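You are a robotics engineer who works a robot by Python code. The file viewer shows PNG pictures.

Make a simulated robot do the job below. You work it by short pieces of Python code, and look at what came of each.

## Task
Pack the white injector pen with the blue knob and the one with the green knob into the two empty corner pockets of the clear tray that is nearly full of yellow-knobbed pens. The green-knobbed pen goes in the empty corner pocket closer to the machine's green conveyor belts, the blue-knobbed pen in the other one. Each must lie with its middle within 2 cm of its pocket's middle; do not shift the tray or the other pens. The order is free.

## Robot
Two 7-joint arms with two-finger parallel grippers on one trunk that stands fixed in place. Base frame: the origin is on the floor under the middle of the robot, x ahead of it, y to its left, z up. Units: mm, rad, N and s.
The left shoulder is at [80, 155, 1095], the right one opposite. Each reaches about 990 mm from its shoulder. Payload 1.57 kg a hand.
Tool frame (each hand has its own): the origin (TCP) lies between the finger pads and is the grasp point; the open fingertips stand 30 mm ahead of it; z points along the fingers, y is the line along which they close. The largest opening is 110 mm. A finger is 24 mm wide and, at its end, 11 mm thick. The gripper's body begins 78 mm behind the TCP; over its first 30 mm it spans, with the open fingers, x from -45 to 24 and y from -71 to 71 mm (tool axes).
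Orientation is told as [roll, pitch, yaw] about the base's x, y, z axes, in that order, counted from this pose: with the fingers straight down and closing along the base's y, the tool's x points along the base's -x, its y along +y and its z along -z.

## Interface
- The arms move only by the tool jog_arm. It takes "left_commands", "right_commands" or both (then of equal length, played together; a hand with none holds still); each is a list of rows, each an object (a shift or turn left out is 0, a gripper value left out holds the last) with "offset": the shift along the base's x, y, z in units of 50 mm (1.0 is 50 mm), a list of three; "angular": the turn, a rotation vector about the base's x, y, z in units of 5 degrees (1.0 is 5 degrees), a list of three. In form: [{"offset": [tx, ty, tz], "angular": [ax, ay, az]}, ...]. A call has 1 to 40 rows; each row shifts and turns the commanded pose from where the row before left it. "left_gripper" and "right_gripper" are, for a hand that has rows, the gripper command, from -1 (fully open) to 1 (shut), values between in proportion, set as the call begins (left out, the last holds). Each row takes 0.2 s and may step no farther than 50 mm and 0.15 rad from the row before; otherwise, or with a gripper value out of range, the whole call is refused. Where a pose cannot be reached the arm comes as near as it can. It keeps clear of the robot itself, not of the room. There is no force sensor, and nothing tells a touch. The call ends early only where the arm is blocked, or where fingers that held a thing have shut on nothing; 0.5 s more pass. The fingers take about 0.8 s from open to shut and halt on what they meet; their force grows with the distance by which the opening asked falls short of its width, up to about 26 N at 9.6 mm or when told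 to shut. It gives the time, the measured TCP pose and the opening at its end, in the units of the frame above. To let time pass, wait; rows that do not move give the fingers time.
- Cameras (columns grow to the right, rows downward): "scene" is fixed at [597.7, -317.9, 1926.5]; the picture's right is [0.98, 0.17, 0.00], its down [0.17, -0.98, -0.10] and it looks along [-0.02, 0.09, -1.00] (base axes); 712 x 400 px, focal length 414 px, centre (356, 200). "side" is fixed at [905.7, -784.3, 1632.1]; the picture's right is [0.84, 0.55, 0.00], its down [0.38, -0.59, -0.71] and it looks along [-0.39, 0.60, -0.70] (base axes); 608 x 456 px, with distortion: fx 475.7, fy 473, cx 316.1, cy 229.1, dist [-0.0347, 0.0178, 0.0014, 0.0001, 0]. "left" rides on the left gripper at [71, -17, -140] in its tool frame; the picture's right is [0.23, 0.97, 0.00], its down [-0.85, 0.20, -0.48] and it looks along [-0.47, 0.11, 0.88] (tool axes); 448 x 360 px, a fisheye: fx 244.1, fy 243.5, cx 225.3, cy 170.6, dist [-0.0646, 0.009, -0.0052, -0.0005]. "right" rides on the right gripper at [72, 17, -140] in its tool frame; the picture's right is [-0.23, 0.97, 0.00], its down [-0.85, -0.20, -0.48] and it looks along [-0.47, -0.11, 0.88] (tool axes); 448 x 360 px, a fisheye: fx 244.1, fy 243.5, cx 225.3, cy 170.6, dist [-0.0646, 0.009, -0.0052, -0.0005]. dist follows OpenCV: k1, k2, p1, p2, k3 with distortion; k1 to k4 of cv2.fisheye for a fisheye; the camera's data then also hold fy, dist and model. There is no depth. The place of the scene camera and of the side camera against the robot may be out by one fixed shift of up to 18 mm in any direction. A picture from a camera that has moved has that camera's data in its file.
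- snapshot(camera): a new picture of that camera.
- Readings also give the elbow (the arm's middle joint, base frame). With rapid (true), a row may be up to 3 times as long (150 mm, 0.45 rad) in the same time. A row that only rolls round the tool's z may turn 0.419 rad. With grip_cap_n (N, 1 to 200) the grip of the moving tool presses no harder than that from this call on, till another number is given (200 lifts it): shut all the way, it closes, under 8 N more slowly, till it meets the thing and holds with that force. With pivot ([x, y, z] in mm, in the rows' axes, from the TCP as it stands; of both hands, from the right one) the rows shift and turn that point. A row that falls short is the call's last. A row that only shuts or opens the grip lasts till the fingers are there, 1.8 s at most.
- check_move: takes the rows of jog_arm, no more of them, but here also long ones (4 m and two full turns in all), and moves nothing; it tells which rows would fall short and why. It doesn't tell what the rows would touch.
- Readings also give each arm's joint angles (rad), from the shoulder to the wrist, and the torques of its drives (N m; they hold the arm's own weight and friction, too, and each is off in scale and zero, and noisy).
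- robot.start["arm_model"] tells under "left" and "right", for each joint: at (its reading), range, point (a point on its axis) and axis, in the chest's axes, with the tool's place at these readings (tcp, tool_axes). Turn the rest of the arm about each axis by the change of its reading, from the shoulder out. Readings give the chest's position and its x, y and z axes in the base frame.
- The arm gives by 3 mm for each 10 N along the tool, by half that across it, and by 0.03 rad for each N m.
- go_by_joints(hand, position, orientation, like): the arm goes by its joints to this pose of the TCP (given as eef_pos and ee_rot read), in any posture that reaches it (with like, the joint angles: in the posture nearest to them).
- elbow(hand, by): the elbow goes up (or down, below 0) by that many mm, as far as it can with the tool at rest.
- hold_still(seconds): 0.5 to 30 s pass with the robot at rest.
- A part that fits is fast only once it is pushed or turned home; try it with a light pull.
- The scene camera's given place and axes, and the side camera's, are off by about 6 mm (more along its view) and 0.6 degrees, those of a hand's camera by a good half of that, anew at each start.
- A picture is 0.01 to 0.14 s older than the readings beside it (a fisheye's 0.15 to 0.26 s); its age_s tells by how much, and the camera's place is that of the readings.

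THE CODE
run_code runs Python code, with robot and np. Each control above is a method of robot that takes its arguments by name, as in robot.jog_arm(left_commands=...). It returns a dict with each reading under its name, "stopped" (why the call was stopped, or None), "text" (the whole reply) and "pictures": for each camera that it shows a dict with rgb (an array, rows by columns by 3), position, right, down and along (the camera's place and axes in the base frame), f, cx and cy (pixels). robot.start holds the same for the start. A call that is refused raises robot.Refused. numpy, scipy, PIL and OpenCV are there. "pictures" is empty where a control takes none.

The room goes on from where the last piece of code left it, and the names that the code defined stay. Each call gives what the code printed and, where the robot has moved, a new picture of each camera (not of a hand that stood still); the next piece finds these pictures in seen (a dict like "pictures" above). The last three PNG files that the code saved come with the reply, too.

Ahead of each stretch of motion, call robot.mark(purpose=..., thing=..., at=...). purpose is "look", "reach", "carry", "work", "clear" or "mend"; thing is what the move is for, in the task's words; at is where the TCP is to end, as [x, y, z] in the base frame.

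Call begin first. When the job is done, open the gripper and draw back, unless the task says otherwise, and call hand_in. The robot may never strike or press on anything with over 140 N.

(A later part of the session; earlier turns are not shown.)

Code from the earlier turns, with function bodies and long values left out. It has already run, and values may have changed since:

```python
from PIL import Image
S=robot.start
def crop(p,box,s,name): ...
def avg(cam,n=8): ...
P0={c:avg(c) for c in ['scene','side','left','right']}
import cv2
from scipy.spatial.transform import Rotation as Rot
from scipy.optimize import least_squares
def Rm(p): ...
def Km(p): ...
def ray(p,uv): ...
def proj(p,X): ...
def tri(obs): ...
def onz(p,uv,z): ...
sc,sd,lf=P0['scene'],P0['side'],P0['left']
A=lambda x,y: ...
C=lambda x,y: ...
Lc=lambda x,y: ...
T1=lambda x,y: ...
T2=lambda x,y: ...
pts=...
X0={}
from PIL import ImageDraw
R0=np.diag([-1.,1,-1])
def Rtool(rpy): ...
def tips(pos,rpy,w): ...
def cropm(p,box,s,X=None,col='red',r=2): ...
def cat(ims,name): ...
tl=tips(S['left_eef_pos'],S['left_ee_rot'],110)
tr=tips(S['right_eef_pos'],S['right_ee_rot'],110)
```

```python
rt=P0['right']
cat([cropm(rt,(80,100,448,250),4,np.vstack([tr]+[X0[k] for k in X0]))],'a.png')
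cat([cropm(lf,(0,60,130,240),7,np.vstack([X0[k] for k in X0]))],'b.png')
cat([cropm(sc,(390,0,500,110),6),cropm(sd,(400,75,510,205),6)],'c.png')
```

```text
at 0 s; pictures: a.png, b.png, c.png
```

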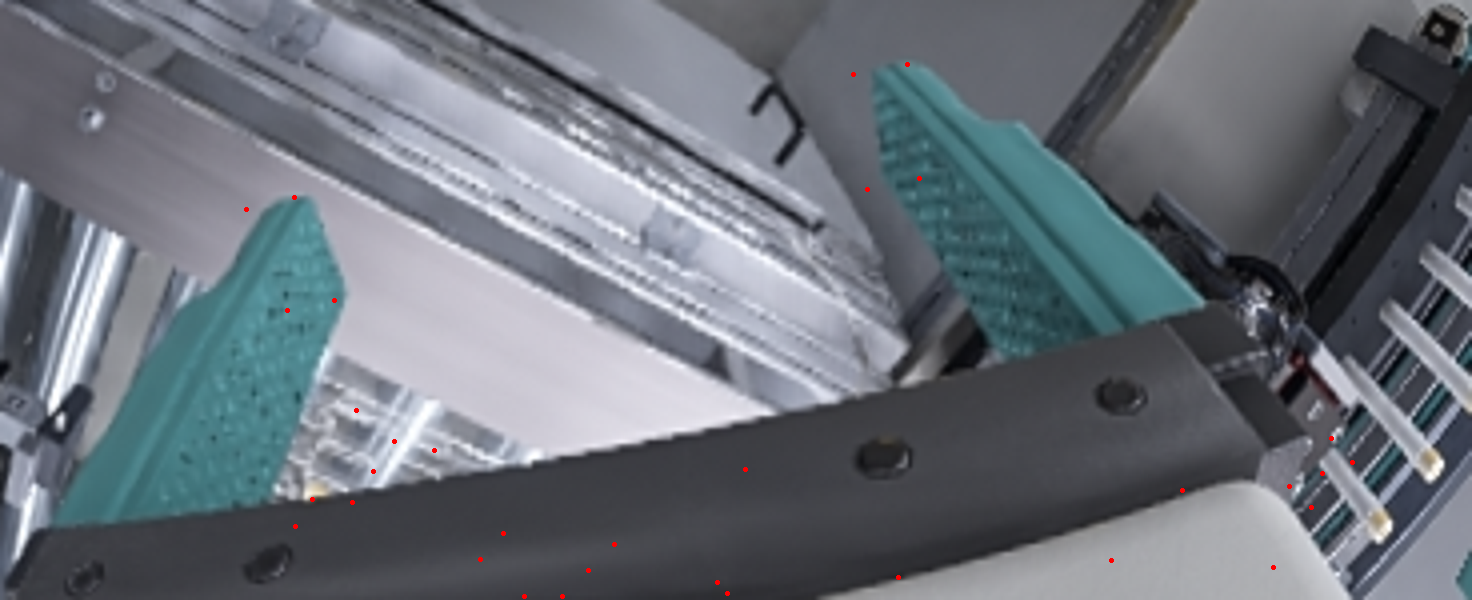

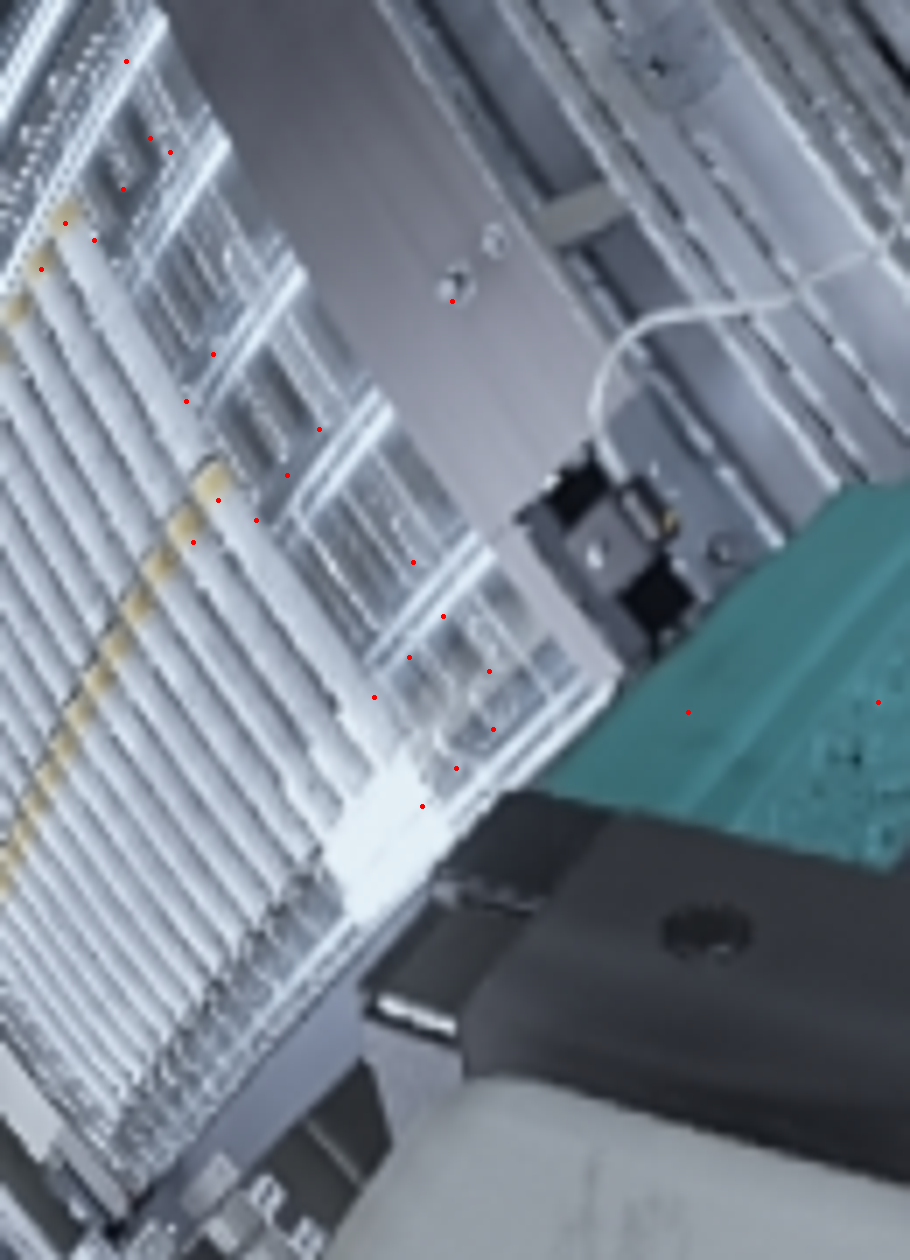

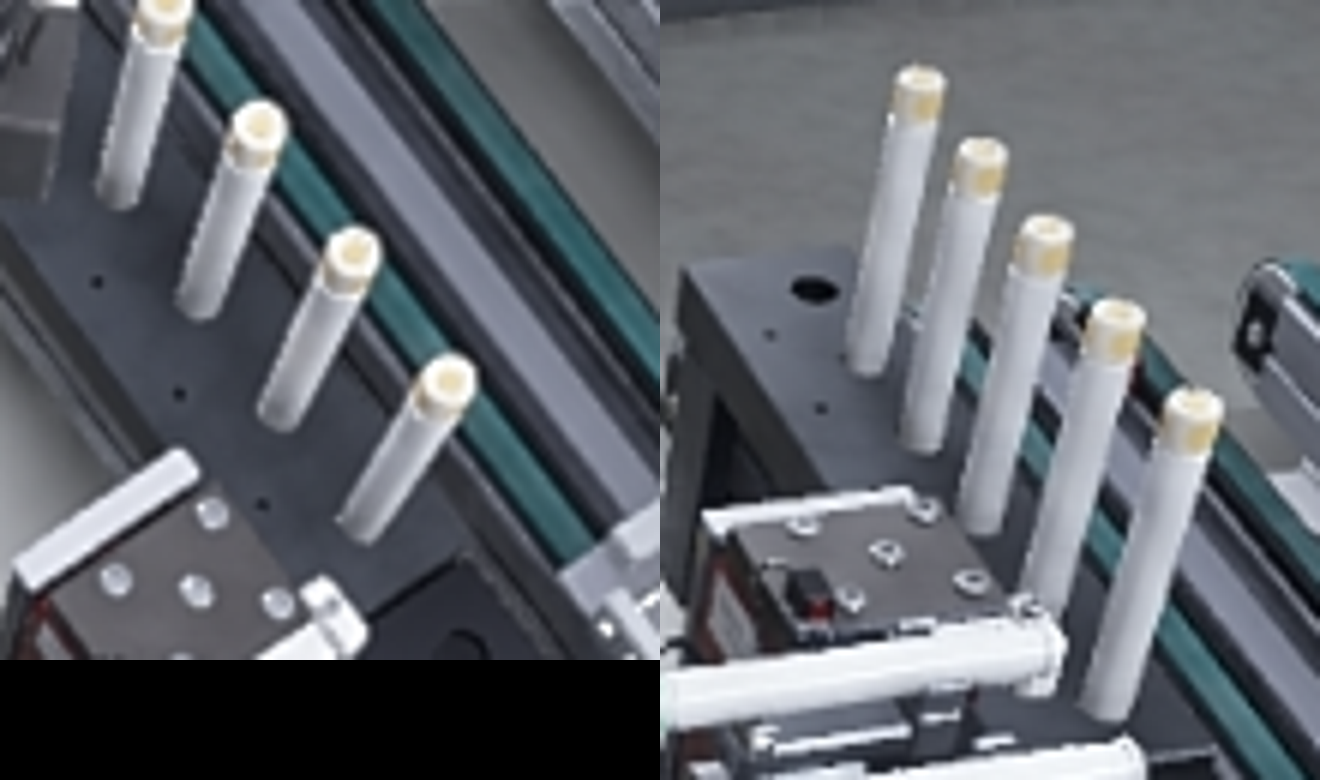

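```python
views={'sc':('scene',sc),'sd':('side',sd),'l0':('left',lf),'r0':('right',rt)}
obs=[] # view, name, uv, sigma
for k,(a,b) in pts.items():
    if k in('hole',):continue
    sg=1.5 if k in('gknob','bknob','gend','bend','yL1','yL2','yR1','yR2') else .5
    obs+= [('sc',k,a,sg),('sd',k,b,sg)]
for k,uv in {'bolt_c':Lc(631,640),'bolt1':Lc(651,548),'bolt2':Lc(732,663),'bolt3':Lc(612,726),'bolt4':Lc(532,619),'screw':(456/7,60+285/7),'up2':Lc(992,877),'up4':(60+1090/4,90+345/4)}.items(): obs.append(('l0',k,uv,.5))
obs+=[('l0','yL1',(65/7,60+214/7),1.5),('l0','yR1',(213/7,60+480/7),1.5)]
for k,a,b in [('up1',(449,380),(1197,402)),('up2',(355,252),(1119,311)),('up3',(261,125),(1049,226)),('up4',(167,0),(983,149))]:
    obs+=[('sc',k,(390+a[0]/6,a[1]/6),.5),('sd',k,(400+(b[0]-660)/6,75+b[1]/6),.5)]
obs+=[('r0','up1',(80+1384/4,100+530/4),1.),('r0','up2',(80+1434/4,100+470/4),1.),('r0','screwB',(80+91/4,100+118/4),.7),('sc','screwB',(226,358),.8),('sd','screwB',(79,343),.8)]
# finger corners: view, hand pose, (sx tool, sy, outer)
HL=(np.array(S['left_eef_pos']),Rtool(S['left_ee_rot']),110.);HR=(np.array(S['right_eef_pos']),Rtool(S['right_ee_rot']),110.)
fo=[]
def addf(v,H,box,s,ox,L,sg=.8):
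    for (sx,sy,o),(x,y) in L: fo.append((v,H,(sx,sy,o),(box[0]+(x-ox)/s,box[1]+y/s),sg))
addf('sc',HL,(330,0),8,0,[((1,-1,1),(193,708)),((-1,-1,1),(298,725))])
addf('sc',HR,(160,190),8,560,[((-1,1,1),(1050,150)),((-1,1,0),(1042,198)),((-1,-1,0),(930,710)),((-1,-1,1),(922,757))])
addf('sd',HL,(355,0),8,0,[((1,-1,1),(88,558)),((-1,-1,1),(180,587)),((-1,-1,0),(203,568)),((1,1,0),(328,365)),((-1,1,0),(415,389)),((-1,1,1),(433,374))])
addf('sd',HR,(90,50),8,560,[((1,-1,1),(795,780)),((-1,-1,1),(880,818)),((-1,-1,0),(917,793)),((-1,1,0),(1338,526)),((-1,1,1),(1369,504)),((1,1,0),(1255,497))])
addf('l0',HL,(60,90),4,0,[((1,-1,0),(383,106)),((-1,-1,0),(371,213)),((1,-1,1),(335,100)),((1,1,0),(940,228)),((-1,1,0),(902,322)),((1,1,1),(982,238))],1.2)
addf('r0',HR,(80,100),4,0,[((1,-1,0),(311,194)),((-1,-1,0),(347,292)),((1,-1,1),(270,203)),((1,1,0),(872,70)),((-1,1,0),(884,178)),((1,1,1),(922,62))],1.2)
camn=['scene','side','left','right']
def corr(cam,p,th):
    i=camn.index(cam);t=th[6*i:6*i+3];w=th[6*i+3:6*i+6]
    R=Rm(p);q=dict(p)
    q['position']=p['position']+R.T@t+(th[24:27] if i<2 else 0)
    R2=Rot.from_rotvec(w/1000).as_matrix()@R
    q['right'],q['down'],q['along']=R2;return q
extra=[lambda X:[(X['yL1'][2]-X['yR1'][2])/1,(X['yL1'][2]-X['yL2'][2])/1,(X['ribL1'][2]-X['ribR1'][2])/1,(X['ovL'][2]-X['ovR'][2])/1]]
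def bundle(th0=None,verbose=True):
    names=sorted({o[1] for o in obs if sum(q[1]==o[1] for q in obs)>1})
    th=np.zeros(30) if th0 is None else th0.copy()
    Xi=[tri([(corr(*views[o[0]],th),o[2]) for o in obs if o[1]==n])[0] for n in names]
    ob=[o for o in obs if o[1] in names]
    def res(x,rep=False):
        th=x[:30];X=dict(zip(names,x[30:].reshape(-1,3)));r=[]
        for v in views:
            q=corr(*views[v],th)
            L=[(X[o[1]],o[2],o[3],o[1]) for o in ob if o[0]==v]
            L+=[(H[0]+H[1]@[sx*(12+th[27]),sy*(H[2]/2+o*(11+th[28])),30+th[29]],uv,sg,('f',sx,sy,o)) for vv,H,(sx,sy,o),uv,sg in fo if vv==v]
            if not L: continue
            e=proj(q,[l[0] for l in L])-np.array([l[1] for l in L]);sg=np.array([l[2] for l in L])
            r.append((e/sg[:,None]).ravel())
            if rep:
                print(v,'rms',np.sqrt((e**2).mean()).round(2),[(l[3],ee.round(1)) for l,ee in zip(L,e) if np.abs(ee).max()>1.3])
        for i in range(4):
            r.append(th[6*i:6*i+3]/([4,4,7] if i<2 else [2.5,2.5,4]));r.append(th[6*i+3:6*i+6]/(8 if i<2 else 5))
        r.append(th[24:27]/9);r.append(th[27:30]/[1,1,.7])
        for f in extra:r.append(np.array(f(X)))
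        return np.concatenate(r)
    s=least_squares(res,np.concatenate([th,np.ravel(Xi)]),loss='soft_l1',f_scale=2)
    if verbose: res(s.x,True);print(s.x[:24].reshape(4,6),s.x[24:30])
    cov=np.linalg.inv(s.jac.T@s.jac);sdv=np.sqrt(np.diag(cov))[30:].reshape(-1,3)
    return s.x[:30],dict(zip(names,s.x[30:].reshape(-1,3))),dict(zip(names,sdv))
th,X1,SD=bundle()
for k in X1:print(k,X1[k],SD[k])
```

```text
sc rms 0.18 []
sd rms 0.18 []
l0 rms 0.31 []
r0 rms 0.45 []
[[-1.45  2.02 -2.76  4.55 -1.68  3.62]
 [ 1.46  0.86 10.13  4.49 -1.89 -5.1 ]
 [-0.49  4.84 -3.82  2.6  -2.98 -2.08]
 [-3.95  0.44  0.27  5.28 -1.95 -5.21]] [ -2.9   -1.87 -10.54  -0.61  -0.69   0.18]
bend [ 798.11  -61.26 1030.81] [2.27 4.34 5.49]
bknob [ 694.8  -158.45 1027.28] [2.32 3.78 5.4 ]
bolt1 [ 657.07    6.4  1024.06] [1.   1.11 1.74]
bolt2 [ 688.38   38.09 1023.86] [1.08 1.22 1.79]
bolt3 [ 717.24    7.79 1024.44] [1.08 1.19 1.74]
bolt4 [ 686.52  -22.68 1024.54] [1.02 1.08 1.68]
bolt_c [ 687.03    7.22 1024.49] [1.04 1.14 1.73]
cube [833.27 -70.29 989.88] [1.26 1.78 2.42]
cyl [856.83 -82.75 994.65] [1.27 1.76 2.43]
gend [ 755.76  -18.23 1030.56] [2.36 4.57 5.63]
gknob [ 652.7  -117.08 1027.84] [2.44 3.98 5.53]
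ovL [ 560.04 -564.61  938.16] [1.45 1.11 2.23]
ovL2 [ 595.38 -529.14  938.03] [1.47 1.14 2.63]
ovR [ 771.78 -353.23  938.31] [1.32 1.28 2.23]
ovR2 [ 736.26 -388.38  939.07] [1.32 1.27 2.58]
ribL0 [ 592.39 -554.8   928.06] [1.49 1.14 2.68]
ribL1 [ 613.4  -576.4   926.11] [1.48 1.12 2.36]
ribL2 [ 635.6  -599.05  926.81] [1.52 1.14 2.81]
ribM0b [ 699.02 -447.38  926.71] [1.38 1.22 2.65]
ribM1a [ 676.43 -512.93  926.23] [1.44 1.17 2.73]
ribM1b [ 720.35 -469.13  925.39] [1.4  1.21 2.71]
ribM2a [ 698.49 -534.54  924.88] [1.45 1.16 2.78]
ribM2b [ 741.78 -491.19  925.9 ] [1.42 1.2  2.77]
ribR0 [ 761.5  -384.35  927.12] [1.37 1.32 2.67]
ribR1 [ 783.59 -406.08  926.01] [1.38 1.25 2.36]
ribR2 [ 805.17 -427.96  926.02] [1.41 1.3  2.77]
ring [867.95 -48.73 973.86] [1.34 1.88 2.52]
screw [ 636.41 -358.55  947.74] [1.15 1.09 1.95]
screw2 [ 771.98 -268.25  932.77] [1.31 1.47 2.57]
screwB [ 352.49 -641.28  946.3 ] [1.51 1.4  2.48]
sqR0 [ 803.83 -363.38  926.37] [1.37 1.37 2.7 ]
sqR1 [ 826.08 -385.53  926.38] [1.4  1.36 2.75]
sqR2 [ 848.1  -407.48  927.11] [1.44 1.36 2.81]
up1 [ 758.57   83.27 1068.07] [1.16 1.88 2.11]
up2 [ 717.85  123.1  1068.31] [1.12 1.45 1.79]
up3 [ 677.61  163.44 1069.58] [1.2  2.29 2.39]
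up4 [ 636.79  204.02 1068.99] [1.11 2.   2.17]
yL1 [ 628.6  -623.77  925.42] [2.24 1.98 3.3 ]
yL2 [ 649.7  -646.38  925.45] [2.38 1.96 3.38]
yR1 [ 737.51 -515.89  925.38] [2.18 2.11 3.32]
yR2 [ 759.23 -537.54  925.3 ] [2.35 2.35 6.32]
at 0 s; pictures: none, as the robot has not moved
```

```python
U=np.array([1,1,0])/2**.5;V=np.array([-1,1,0])/2**.5;Z=np.array([0,0,1.])
def uvz(X): X=np.array(X,float);return np.stack([X@U,X@V,X@Z],-1)
def xyz(u,v,z): return u*U+v*V+z*Z
for k in X1: print(k,uvz(X1[k]))
def ortho(p,u0,u1,v0,v1,z,s=5,grid=20):
    uu,vv=np.meshgrid(u0+(np.arange(int((u1-u0)*s))+.5)/s,v1-(np.arange(int((v1-v0)*s))+.5)/s)
    X=uu.reshape(-1,1)*U+vv.reshape(-1,1)*V+z*Z
    m=(proj(p,X)-.5).reshape(*uu.shape,2).astype(np.float32)
    im=Image.fromarray(cv2.remap(p['rgb'],m[...,0],m[...,1],cv2.INTER_CUBIC));d=ImageDraw.Draw(im)
    for u in range(int(np.ceil(u0/grid))*grid,int(u1),grid):
        d.text(((u-u0)*s+2,0),str(u),fill='red')
        for v in range(int(np.ceil(v0/grid))*grid,int(v1),grid):
            x,y=(u-u0)*s,(v1-v)*s;d.line((x-3,y,x+3,y),fill='red');d.line((x,y-3,x,y+3),fill='red')
    for v in range(int(np.ceil(v0/grid))*grid,int(v1),grid): d.text((0,(v1-v)*s),str(v),fill='red')
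    return im
def vcat(ims,name):
    W=max(i.width for i in ims);H=sum(i.height for i in ims);o=Image.new('RGB',(W,H));y=0
    for i in ims:o.paste(i,(0,y));y+=i.height
    o.save(name)
cv=lambda v:corr(*views[v],th)
vcat([ortho(cv(v),340,570,-640,-490,1029,4) for v in('sc','sd','l0')],'a.png')
vcat([ortho(cv(v),-50,350,-900,-760,926,3.5) for v in('sc','sd')],'b.png')
```

```text
bend [ 521.03 -607.66 1030.81]
bknob [ 379.26 -603.34 1027.28]
bolt1 [ 469.15 -460.09 1024.06]
bolt2 [ 513.69 -459.82 1023.86]
bolt3 [ 512.68 -501.66 1024.44]
bolt4 [ 469.4  -501.48 1024.54]
bolt_c [ 490.91 -480.69 1024.49]
cube [ 539.51 -638.91  989.88]
cyl [ 547.36 -664.39  994.65]
gend [ 521.51 -547.29 1030.56]
gknob [ 378.75 -544.32 1027.84]
ovL [  -3.23 -795.25  938.16]
ovL2 [  46.84 -795.16  938.03]
ovR [ 295.96 -795.5   938.31]
ovR2 [ 245.99 -795.24  939.07]
ribL0 [  26.58 -811.19  928.06]
ribL1 [  26.17 -841.31  926.11]
ribL2 [  25.85 -873.03  926.81]
ribM0b [ 177.94 -810.62  926.71]
ribM1a [ 115.61 -841.01  926.23]
ribM1b [ 177.64 -841.09  925.39]
ribM2a [ 115.94 -871.88  924.88]
ribM2b [ 177.2  -871.84  925.9 ]
ribR0 [ 266.68 -810.24  927.12]
ribR1 [ 266.94 -841.23  926.01]
ribR2 [ 266.72 -871.95  926.02]
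ring [ 579.27 -648.19  973.86]
screw [ 196.47 -703.54  947.74]
screw2 [ 356.19 -735.55  932.77]
screwB [-204.21 -702.7   946.3 ]
sqR0 [ 311.45 -825.34  926.37]
sqR1 [ 311.52 -856.74  926.38]
sqR2 [ 311.57 -887.83  927.11]
up1 [ 595.27 -477.51 1068.07]
up2 [ 594.64 -420.55 1068.31]
up3 [ 594.71 -363.57 1069.58]
up4 [ 594.54 -306.01 1068.99]
yL1 [   3.41 -885.56  925.42]
yL2 [   2.35 -916.47  925.45]
yR1 [ 156.71 -886.28  925.38]
yR2 [ 156.76 -916.95  925.3 ]
at 0 s; pictures: a.png, b.png
```

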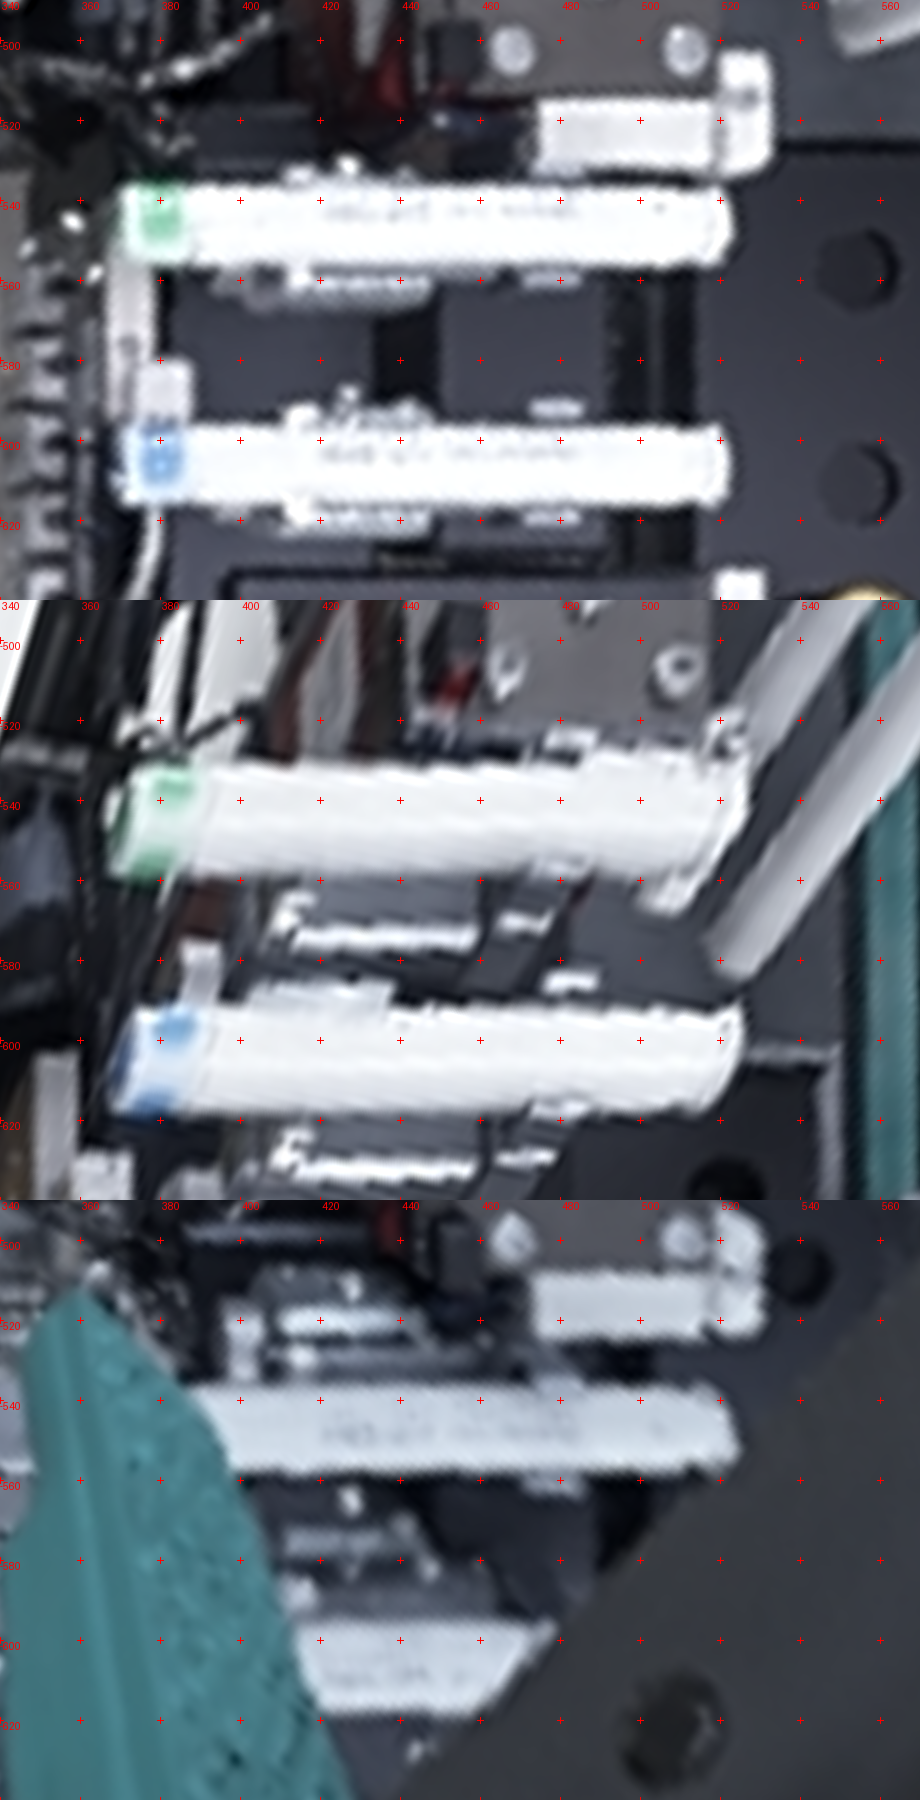

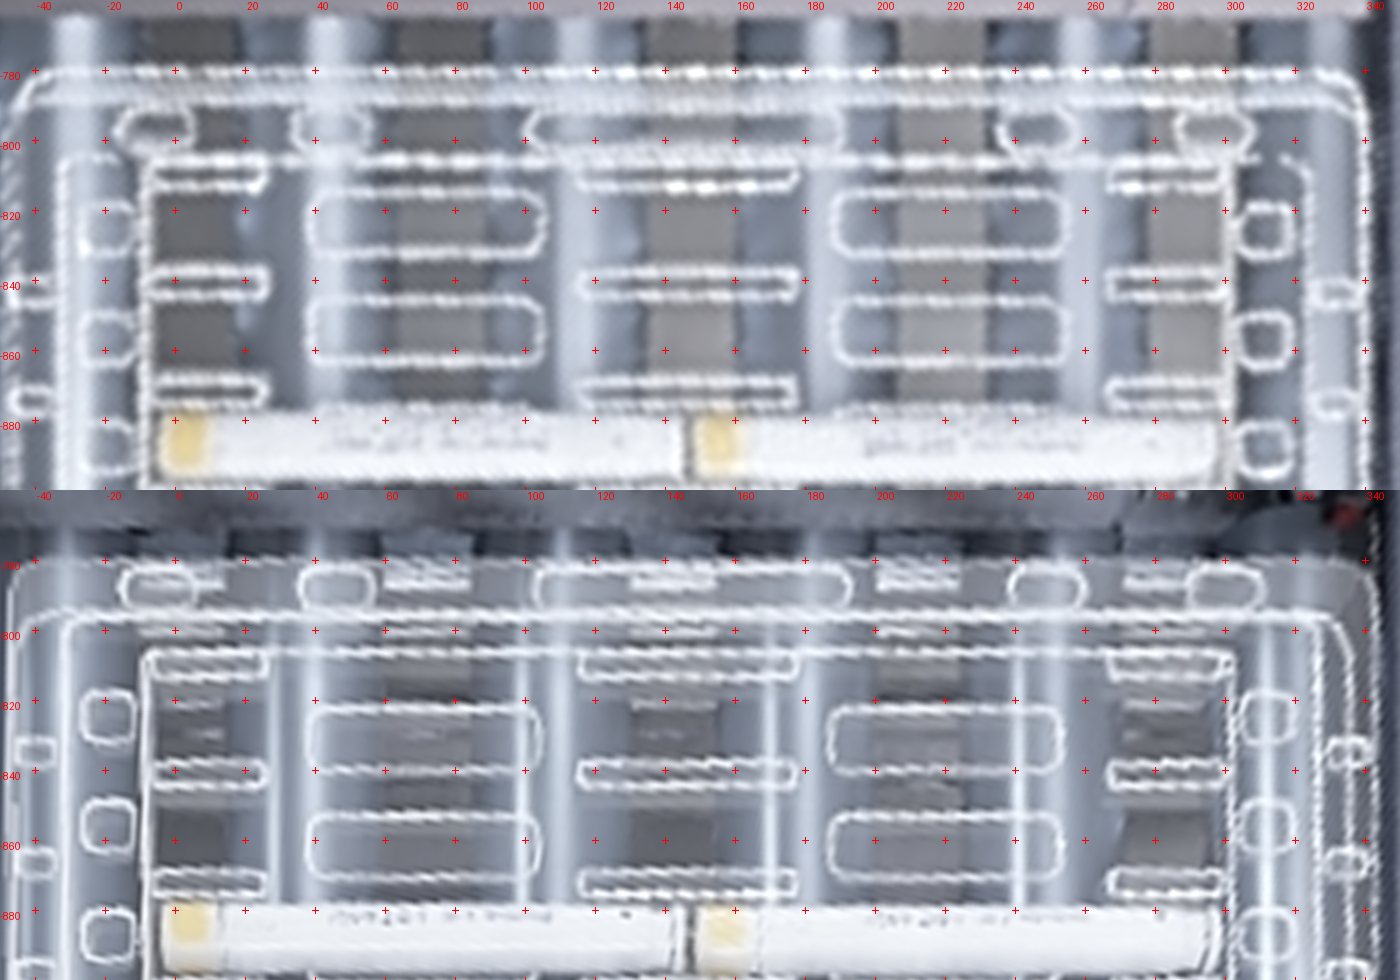

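```python
from scipy.interpolate import BSpline
last=S
def pose(h='right',r=None):
    r=r or last;return np.array(r[h+'_eef_pos'],float),np.array(r[h+'_ee_rot'],float)
def curve(P):
    P=np.array(P,float);k=min(2,len(P)-1);n=len(P)
    t=np.r_[[0]*k,np.linspace(0,1,n-k+1),[1]*k];c=BSpline(t,P,k)(np.linspace(0,1,600))
    s=np.r_[0,np.cumsum(np.linalg.norm(np.diff(c,axis=0),axis=1))];return c,s
def prof(n,ramp=3):
    i=np.arange(n)+.5;w=np.minimum(1,np.minimum(i/ramp,(n-i)/ramp));return np.r_[0,np.cumsum(w)/w.sum()]
def rows(P,r0,r1,step=40,n=None,ramp=3,rot=(0,1)):
    c,s=curve(P)
    if n is None:
        n=2
        while np.diff(prof(n,ramp)).max()*s[-1]>step:n+=1
    f=prof(n,ramp);X=np.stack([np.interp(f*s[-1],s,c[:,i]) for i in range(3)],1)
    w=(Rot.from_euler('xyz',r1)*Rot.from_euler('xyz',r0).inv()).as_rotvec()
    g=np.clip((f-rot[0])/(rot[1]-rot[0]),0,1)
    return [{'offset':(d/50).tolist(),'angular':(w*dg/np.radians(5)).tolist()} for d,dg in zip(np.diff(X,axis=0),np.diff(g))]
G=lambda w:1-2*w/110
YAW=[0,0,np.pi/4]
p,r=pose();pl,rl=pose('left')
preB=xyz(446,-606,1105)
RR=rows([p,xyz(440,-606,1235),preB],r,YAW,step=42,rot=(0,.8))
LL=rows([pl,pl+[-80,220,0]],rl,rl,step=42);LL+=[{'offset':[0,0,0]}]*(len(RR)-len(LL))
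print(len(RR),robot.check_move(right_commands=RR,left_commands=LL)['text'])
seq=[preB,xyz(446,-606,1054),xyz(446,-606,1110),xyz(70,-826,1040),xyz(70,-826,955),xyz(70,-826,1060),xyz(446,-546,1120),xyz(446,-546,1054),xyz(446,-546,1120),xyz(223,-826,1040),xyz(223,-826,955)]
more=[{'offset':((b-a)/50).tolist()} for a,b in zip(seq,seq[1:])]
print(robot.check_move(right_commands=RR+more,left_commands=LL+[{'offset':[0,0,0]}]*len(more))['text'])
print('left stays:',robot.check_move(right_commands=RR+more)['text'])
print('cable top',uvz(tri([(cv('sc'),A(135,235)),(cv('sd'),C(195,190))])[0]))
```

```text
16 every row is in reach
every row is in reach
left stays: every row is in reach
cable top [ 386.81 -436.57 1022.03]
at 0 s; pictures: scene, side
```

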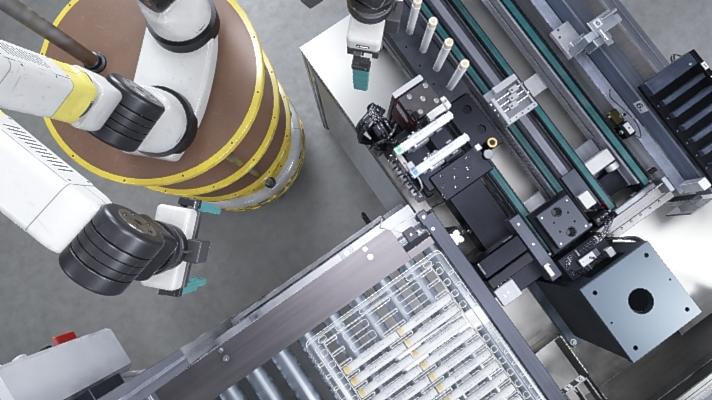

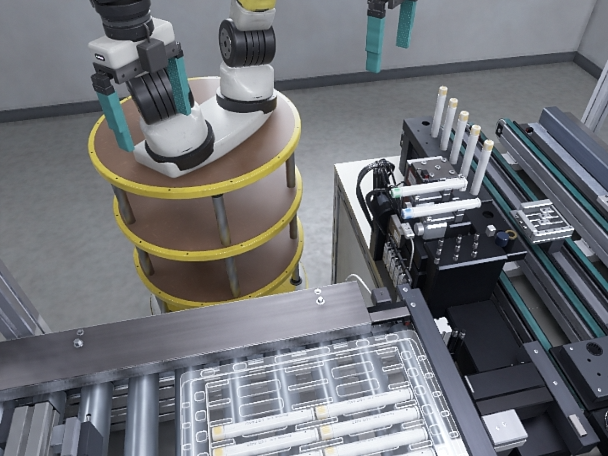

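```python
robot.mark(purpose='reach',thing='white injector pen with the blue knob',at=xyz(446,-606,1054).tolist())
last=robot.jog_arm(right_commands=RR,left_commands=LL,right_gripper=G(36))
print(last['text']);print(uvz(pose()[0]))
P1={c:avg(c,6) for c in ['scene','side','right','left']}
views.update({'r1':('right',P1['right']),'sd1':('side',P1['side']),'sc1':('scene',P1['scene']),'l1':('left',P1['left'])})
H1=(pose()[0],Rtool(pose()[1]),last['right_gripper_width'])
cat([cropm(cv('r1'),(60,20,420,260),4,np.vstack([tips(*pose(),H1[2])]+list(X1.values())))],'a.png')
cat([cropm(cv('sd1'),(370,110,520,260),7,tips(*pose(),H1[2]))],'b.png')
vcat([ortho(cv(v),340,570,-650,-490,1029,5) for v in('r1',)],'c.png')
```

```text
time: 4.5
left_eef_pos: [476.9, 214.3, 1260.2]
left_ee_rot: [0.0, 0.002, 0.0]
left_gripper_width: 110.1
left_joint angles: [-0.23, 0.014, -0.215, 1.6, -0.159, 1.529, 0.023]
left_joint torques: [-2.25, -9.5, 2.25, -8.58, -0.14, -0.05, -0.07]
left_elbow: [124.3, 216.2, 1482.2]
right_eef_pos: [744.0, -113.1, 1106.5]
right_ee_rot: [0.003, 0.001, 0.789]
right_gripper_width: 36.3
right_joint angles: [-0.026, 0.841, 0.248, 0.82, -0.337, 1.529, -0.574]
right_joint torques: [-4.12, -23.58, 2.24, -7.17, -0.05, 0.08, -0.03]
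right_elbow: [396.2, -175.6, 1329.4]
left joints allow a turn about the tool's z of: [2.967, -2.967]
right joints allow a turn about the tool's z of: [3.84, -2.618]
chest position: [83.1, 0.2, 1093.9]
chest axes: [[1.0, 0.0, -0.0033], [0.0, 1.0, -0.0002], [0.0033, 0.0002, 1.0]]
[ 446.11 -606.06 1106.5 ]
at 4 s; pictures: scene, right, left, side, a.png, b.png, c.png
```

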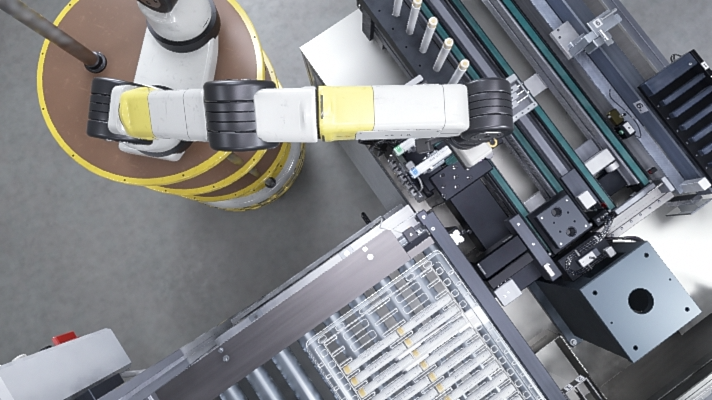

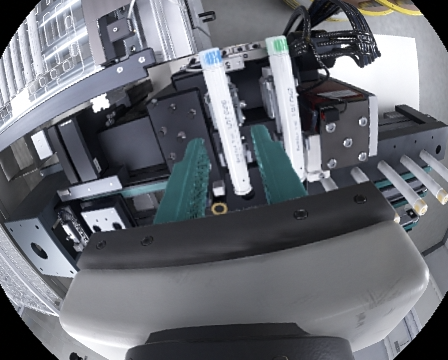

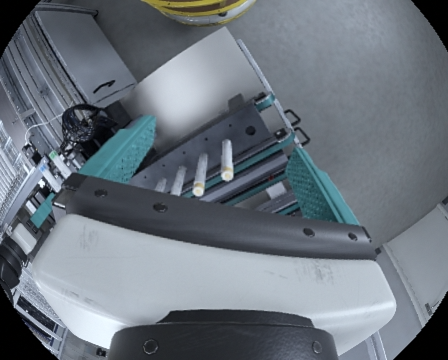

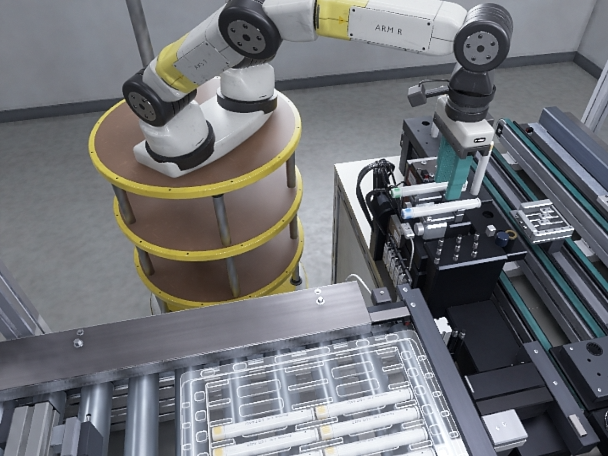

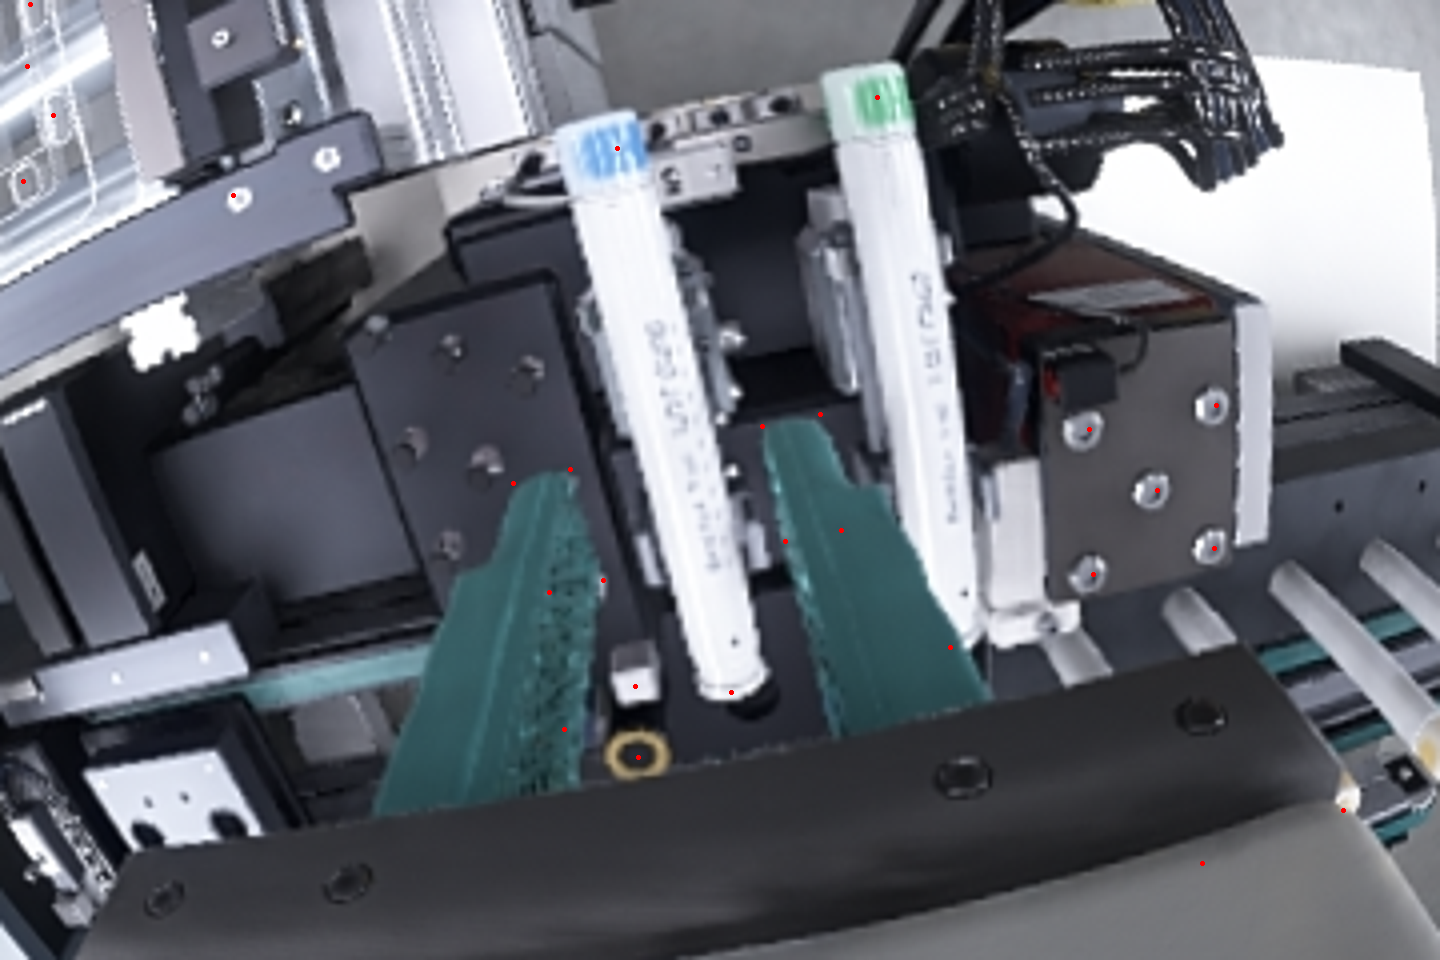

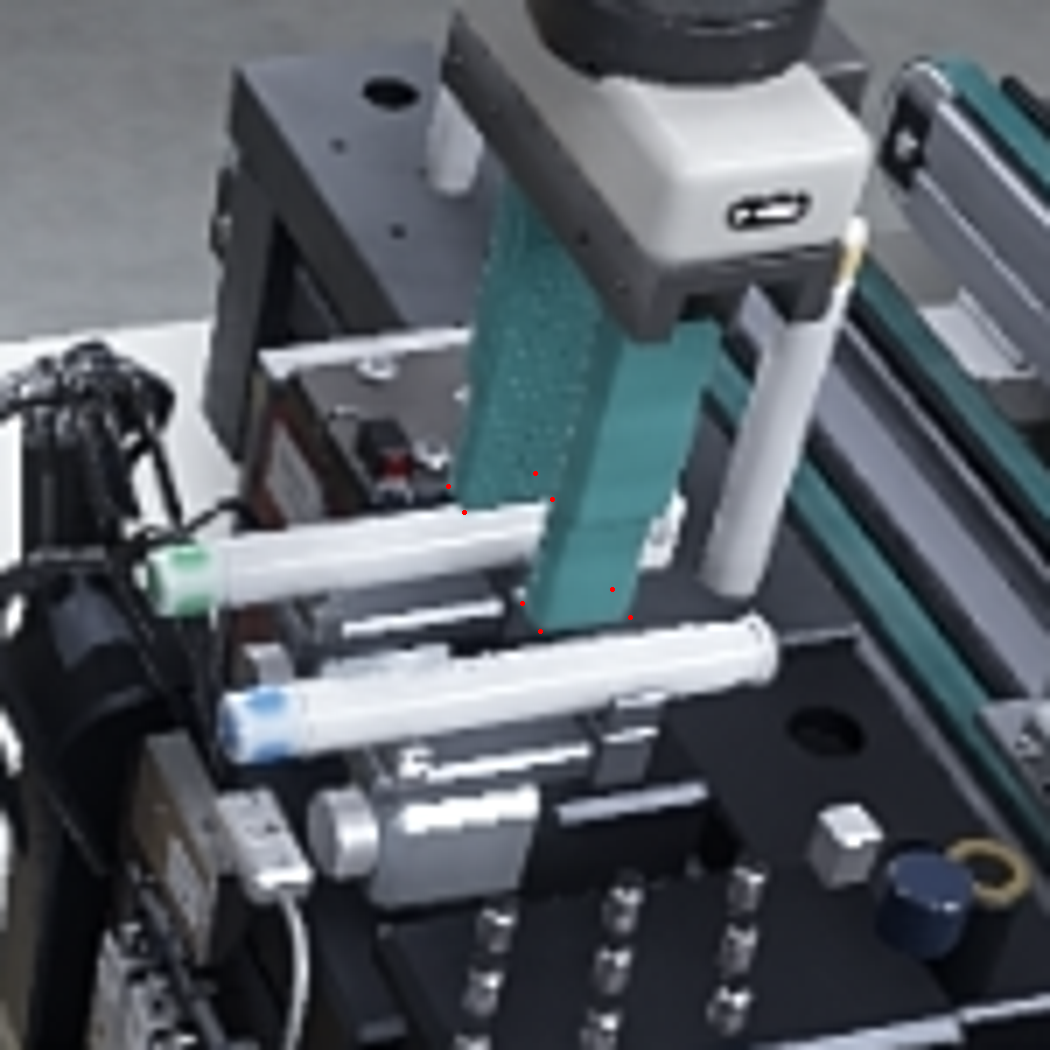

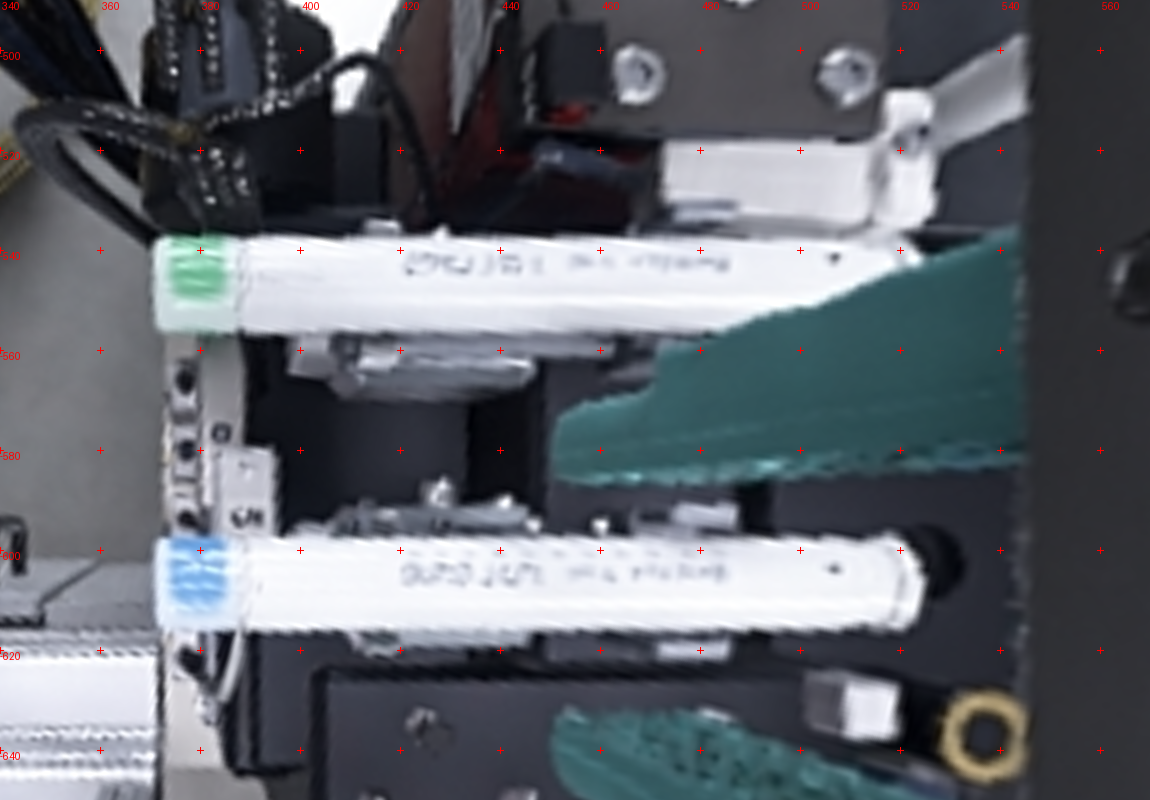

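```python
Rc=lambda x,y:(60+x/4,20+y/4)
for k,uv in {'bolt_c':(1151,490),'bolt1':(1212,407),'bolt2':(1210,547),'bolt3':(1087,574),'bolt4':(1082,428),'ring':(638,754),'screw2':(238,198),'sqR1':(25,182),'cube':(637,686)}.items(): obs.append(('r1',k,Rc(*uv),.5))
addf('r1',H1,(60,20),4,0,[((1,-1,0),(572,470)),((1,-1,1),(516,483)),((1,1,0),(762,424)),((1,1,1),(818,416))],1.)
addf('sd1',H1,(370,110),7,0,[((1,-1,1),(540,630)),((-1,-1,1),(628,617)),((1,1,0),(466,510))],.7)
th,X1,SD=bundle(th)
for k in ['bolt_c','ribM1a','ribM1b','ribL1','ribR1','ovL2','ovR2']:print(k,uvz(X1[k]),SD[k])
def profile(p,u0,u1,vs,z):
    uu,vv=np.meshgrid(np.linspace(u0,u1,40),vs)
    m=(proj(p,uu.reshape(-1,1)*U+vv.reshape(-1,1)*V+z*Z)-.5).reshape(*uu.shape,2).astype(np.float32)
    return cv2.remap(p['rgb'].astype(np.float32).mean(2),m[...,0],m[...,1],cv2.INTER_LINEAR).mean(1)
def edges(p,u0,u1,vc,z,thr=150):
    vs=np.arange(vc-25,vc+25,.1);g=profile(p,u0,u1,vs,z);i=j=250
    while i>0 and g[i]>thr:i-=1
    while j<len(vs)-1 and g[j]>thr:j+=1
    return vs[i],vs[j]
def axis(vl,u0,u1,vc,z):
    A_=[];b=[]
    for v in vl:
        p=cv(v);c=uvz(p['position']);e=edges(p,u0,u1,vc,z)
        an=[np.arctan2(x-c[1],c[2]-z) for x in e];a=np.mean(an)
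        print(v,np.round(e,1),'dia',round((an[1]-an[0])*np.hypot(vc-c[1],c[2]-z),1))
        A_.append([np.cos(a),np.sin(a)]);b.append(np.cos(a)*c[1]+np.sin(a)*c[2])
    return np.linalg.lstsq(np.array(A_),np.array(b),rcond=None)[0]
print(axis(['sc','sd','r1'],492,510,-606,1030));print(axis(['sc','sd','r1'],450,468,-606,1030))
print(axis(['sc','sd','r1','l0'],452,466,-546,1030))
```

```text
sc rms 0.6 [('sqR1', array([-2.1, -5.1]))]
sd rms 0.24 []
l0 rms 0.35 []
r0 rms 0.77 []
r1 rms 1.19 [('sqR1', array([-0.7,  5.9]))]
sd1 rms 0.22 []
[[-0.51  2.63 -2.35  1.45  0.57  2.2 ]
 [ 0.78  0.44 11.4   3.62 -2.5  -6.64]
 [-0.68  4.95 -4.02  1.61 -3.81 -3.29]
 [-3.65  1.17 -1.62  4.06 -1.31 -1.78]] [ -1.85  -3.7  -10.71  -0.52  -0.33   0.26]
bolt_c [ 491.18 -480.82 1023.16] [0.61 0.99 1.56]
ribM1a [ 114.96 -840.22  924.07] [1.17 1.02 2.56]
ribM1b [ 177.11 -840.39  923.21] [1.09 1.06 2.52]
ribL1 [  25.33 -840.39  923.96] [1.24 0.96 2.16]
ribR1 [ 266.58 -840.68  923.85] [1.02 1.09 2.15]
ovL2 [  46.13 -794.28  936.16] [1.26 1.01 2.49]
ovR2 [ 245.63 -794.65  937.13] [1.   1.14 2.4 ]
sc [-616.4 -596.7] dia 19.7
sd [-619.4 -594.3] dia 17.8
r1 [-615.7 -597.4] dia 18.3
[-606.54 1029.56]
sc [-616.8 -596.3] dia 20.5
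sd [-619.4 -593.9] dia 18.1
r1 [-616.  -597.2] dia 18.8
[-606.57 1029.78]
sc [-557.1 -536.4] dia 20.6
sd [-559.6 -533.3] dia 17.7
r1 [-556.  -537.2] dia 18.4
l0 [-556.3 -536.4] dia 17.8
[-546.55 1029.76]
at 4 s; pictures: none, as the robot has not moved
```

```python
obs=[(v,('sqR0' if (v,k)==('r1','sqR1') else k),uv,s) for v,k,uv,s in obs]
th,X1,SD=bundle(th)
for k in ['bolt_c','ribM1a','ribM1b','ribL1','ribR1','ovL2','ovR2','sqR0']:print(k,uvz(X1[k]),SD[k])
print(axis(['sc','sd','r1'],450,468,-606,1030))
print(axis(['sc','sd','r1','l0'],452,466,-546,1030))
```

```text
sc rms 0.18 []
sd rms 0.21 []
l0 rms 0.35 []
r0 rms 0.63 []
r1 rms 0.26 []
sd1 rms 0.12 []
[[-1.39  1.98 -2.58  4.91 -1.82  3.19]
 [ 1.39  0.8   9.66  5.43 -2.03 -5.55]
 [-0.38  4.7  -3.98  3.2  -2.21 -2.14]
 [-3.89  0.97 -1.17  4.37 -2.05 -5.25]] [ -2.91  -1.87 -10.17  -0.5   -0.41   0.24]
bolt_c [ 491.21 -481.27 1023.68] [0.6  0.97 1.55]
ribM1a [ 115.38 -841.43  925.75] [1.14 1.01 2.5 ]
ribM1b [ 177.48 -841.54  924.9 ] [1.06 1.04 2.46]
ribL1 [  25.83 -841.68  925.63] [1.2  0.95 2.09]
ribR1 [ 266.87 -841.73  925.53] [0.99 1.07 2.08]
ovL2 [  46.55 -795.5   937.59] [1.24 1.   2.45]
ovR2 [ 245.92 -795.68  938.59] [0.98 1.12 2.35]
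sqR0 [ 311.33 -825.92  926.09] [0.84 0.86 1.57]
sc [-617.3 -596.7] dia 20.6
sd [-619.2 -593.7] dia 18.1
r1 [-615.9 -597.2] dia 18.7
[-606.75 1030.12]
sc [-557.5 -536.9] dia 20.5
sd [-559.5 -533.2] dia 17.7
r1 [-556.  -537.2] dia 18.4
l0 [-557.  -537.1] dia 17.8
[-546.93 1030.3 ]
at 4 s; pictures: none, as the robot has not moved
```

```python
def go(P,r1=YAW,g=None,step=40,ramp=3,rot=(0,1),**kw):
    global last
    p,r=pose();R_=rows([p]+list(P),r,r1,step=step,ramp=ramp,rot=rot)
    if g is not None: kw['right_gripper']=g
    last=robot.jog_arm(right_commands=R_,**kw)
    print(len(R_),'rows',last['stopped'],uvz(pose()[0]),last['right_ee_rot'],last['right_gripper_width'],last['right_joint torques'])
def grip(g,**kw):
    global last
    last=robot.jog_arm(right_commands=[{'offset':[0,0,0]}],right_gripper=g,**kw)
    print('grip',last['stopped'],uvz(pose()[0]),last['right_ee_rot'],last['right_gripper_width'],last['right_joint torques'])
def snap(n):
    for c,k in(('right','r'),('side','sd'),('scene','sc')): views[k+str(n)]=(c,avg(c,6))
    poses[n]=(pose()[0],pose()[1],last['right_gripper_width'])
poses={}
go([xyz(446,-606.6,1055)],step=20,ramp=2)
e=uvz(pose()[0])-[446,-606.6,1055]
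if np.abs(e).max()<2 and not last['stopped']: grip(1,grip_cap_n=14)
snap(2)
cat([cropm(cv('r2'),(120,20,360,260),4,tips(*poses[2]))],'a.png')
cat([cropm(cv('sd2'),(385,165,495,245),10,tips(*poses[2]))],'b.png')
```

```text
4 rows None [ 445.27 -607.48 1055.  ] [-0.008, -0.001, 0.78] 36.3 [-3.81, -23.08, 2.6, -7.33, -0.02, 0.06, -0.04]
grip None [ 446.04 -605.85 1054.5 ] [-0.004, 0.002, 0.781] 17.9 [-4.28, -23.19, 2.5, -7.66, -0.1, 0.11, -0.05]
at 8 s; pictures: scene, right, side, a.png, b.png
```

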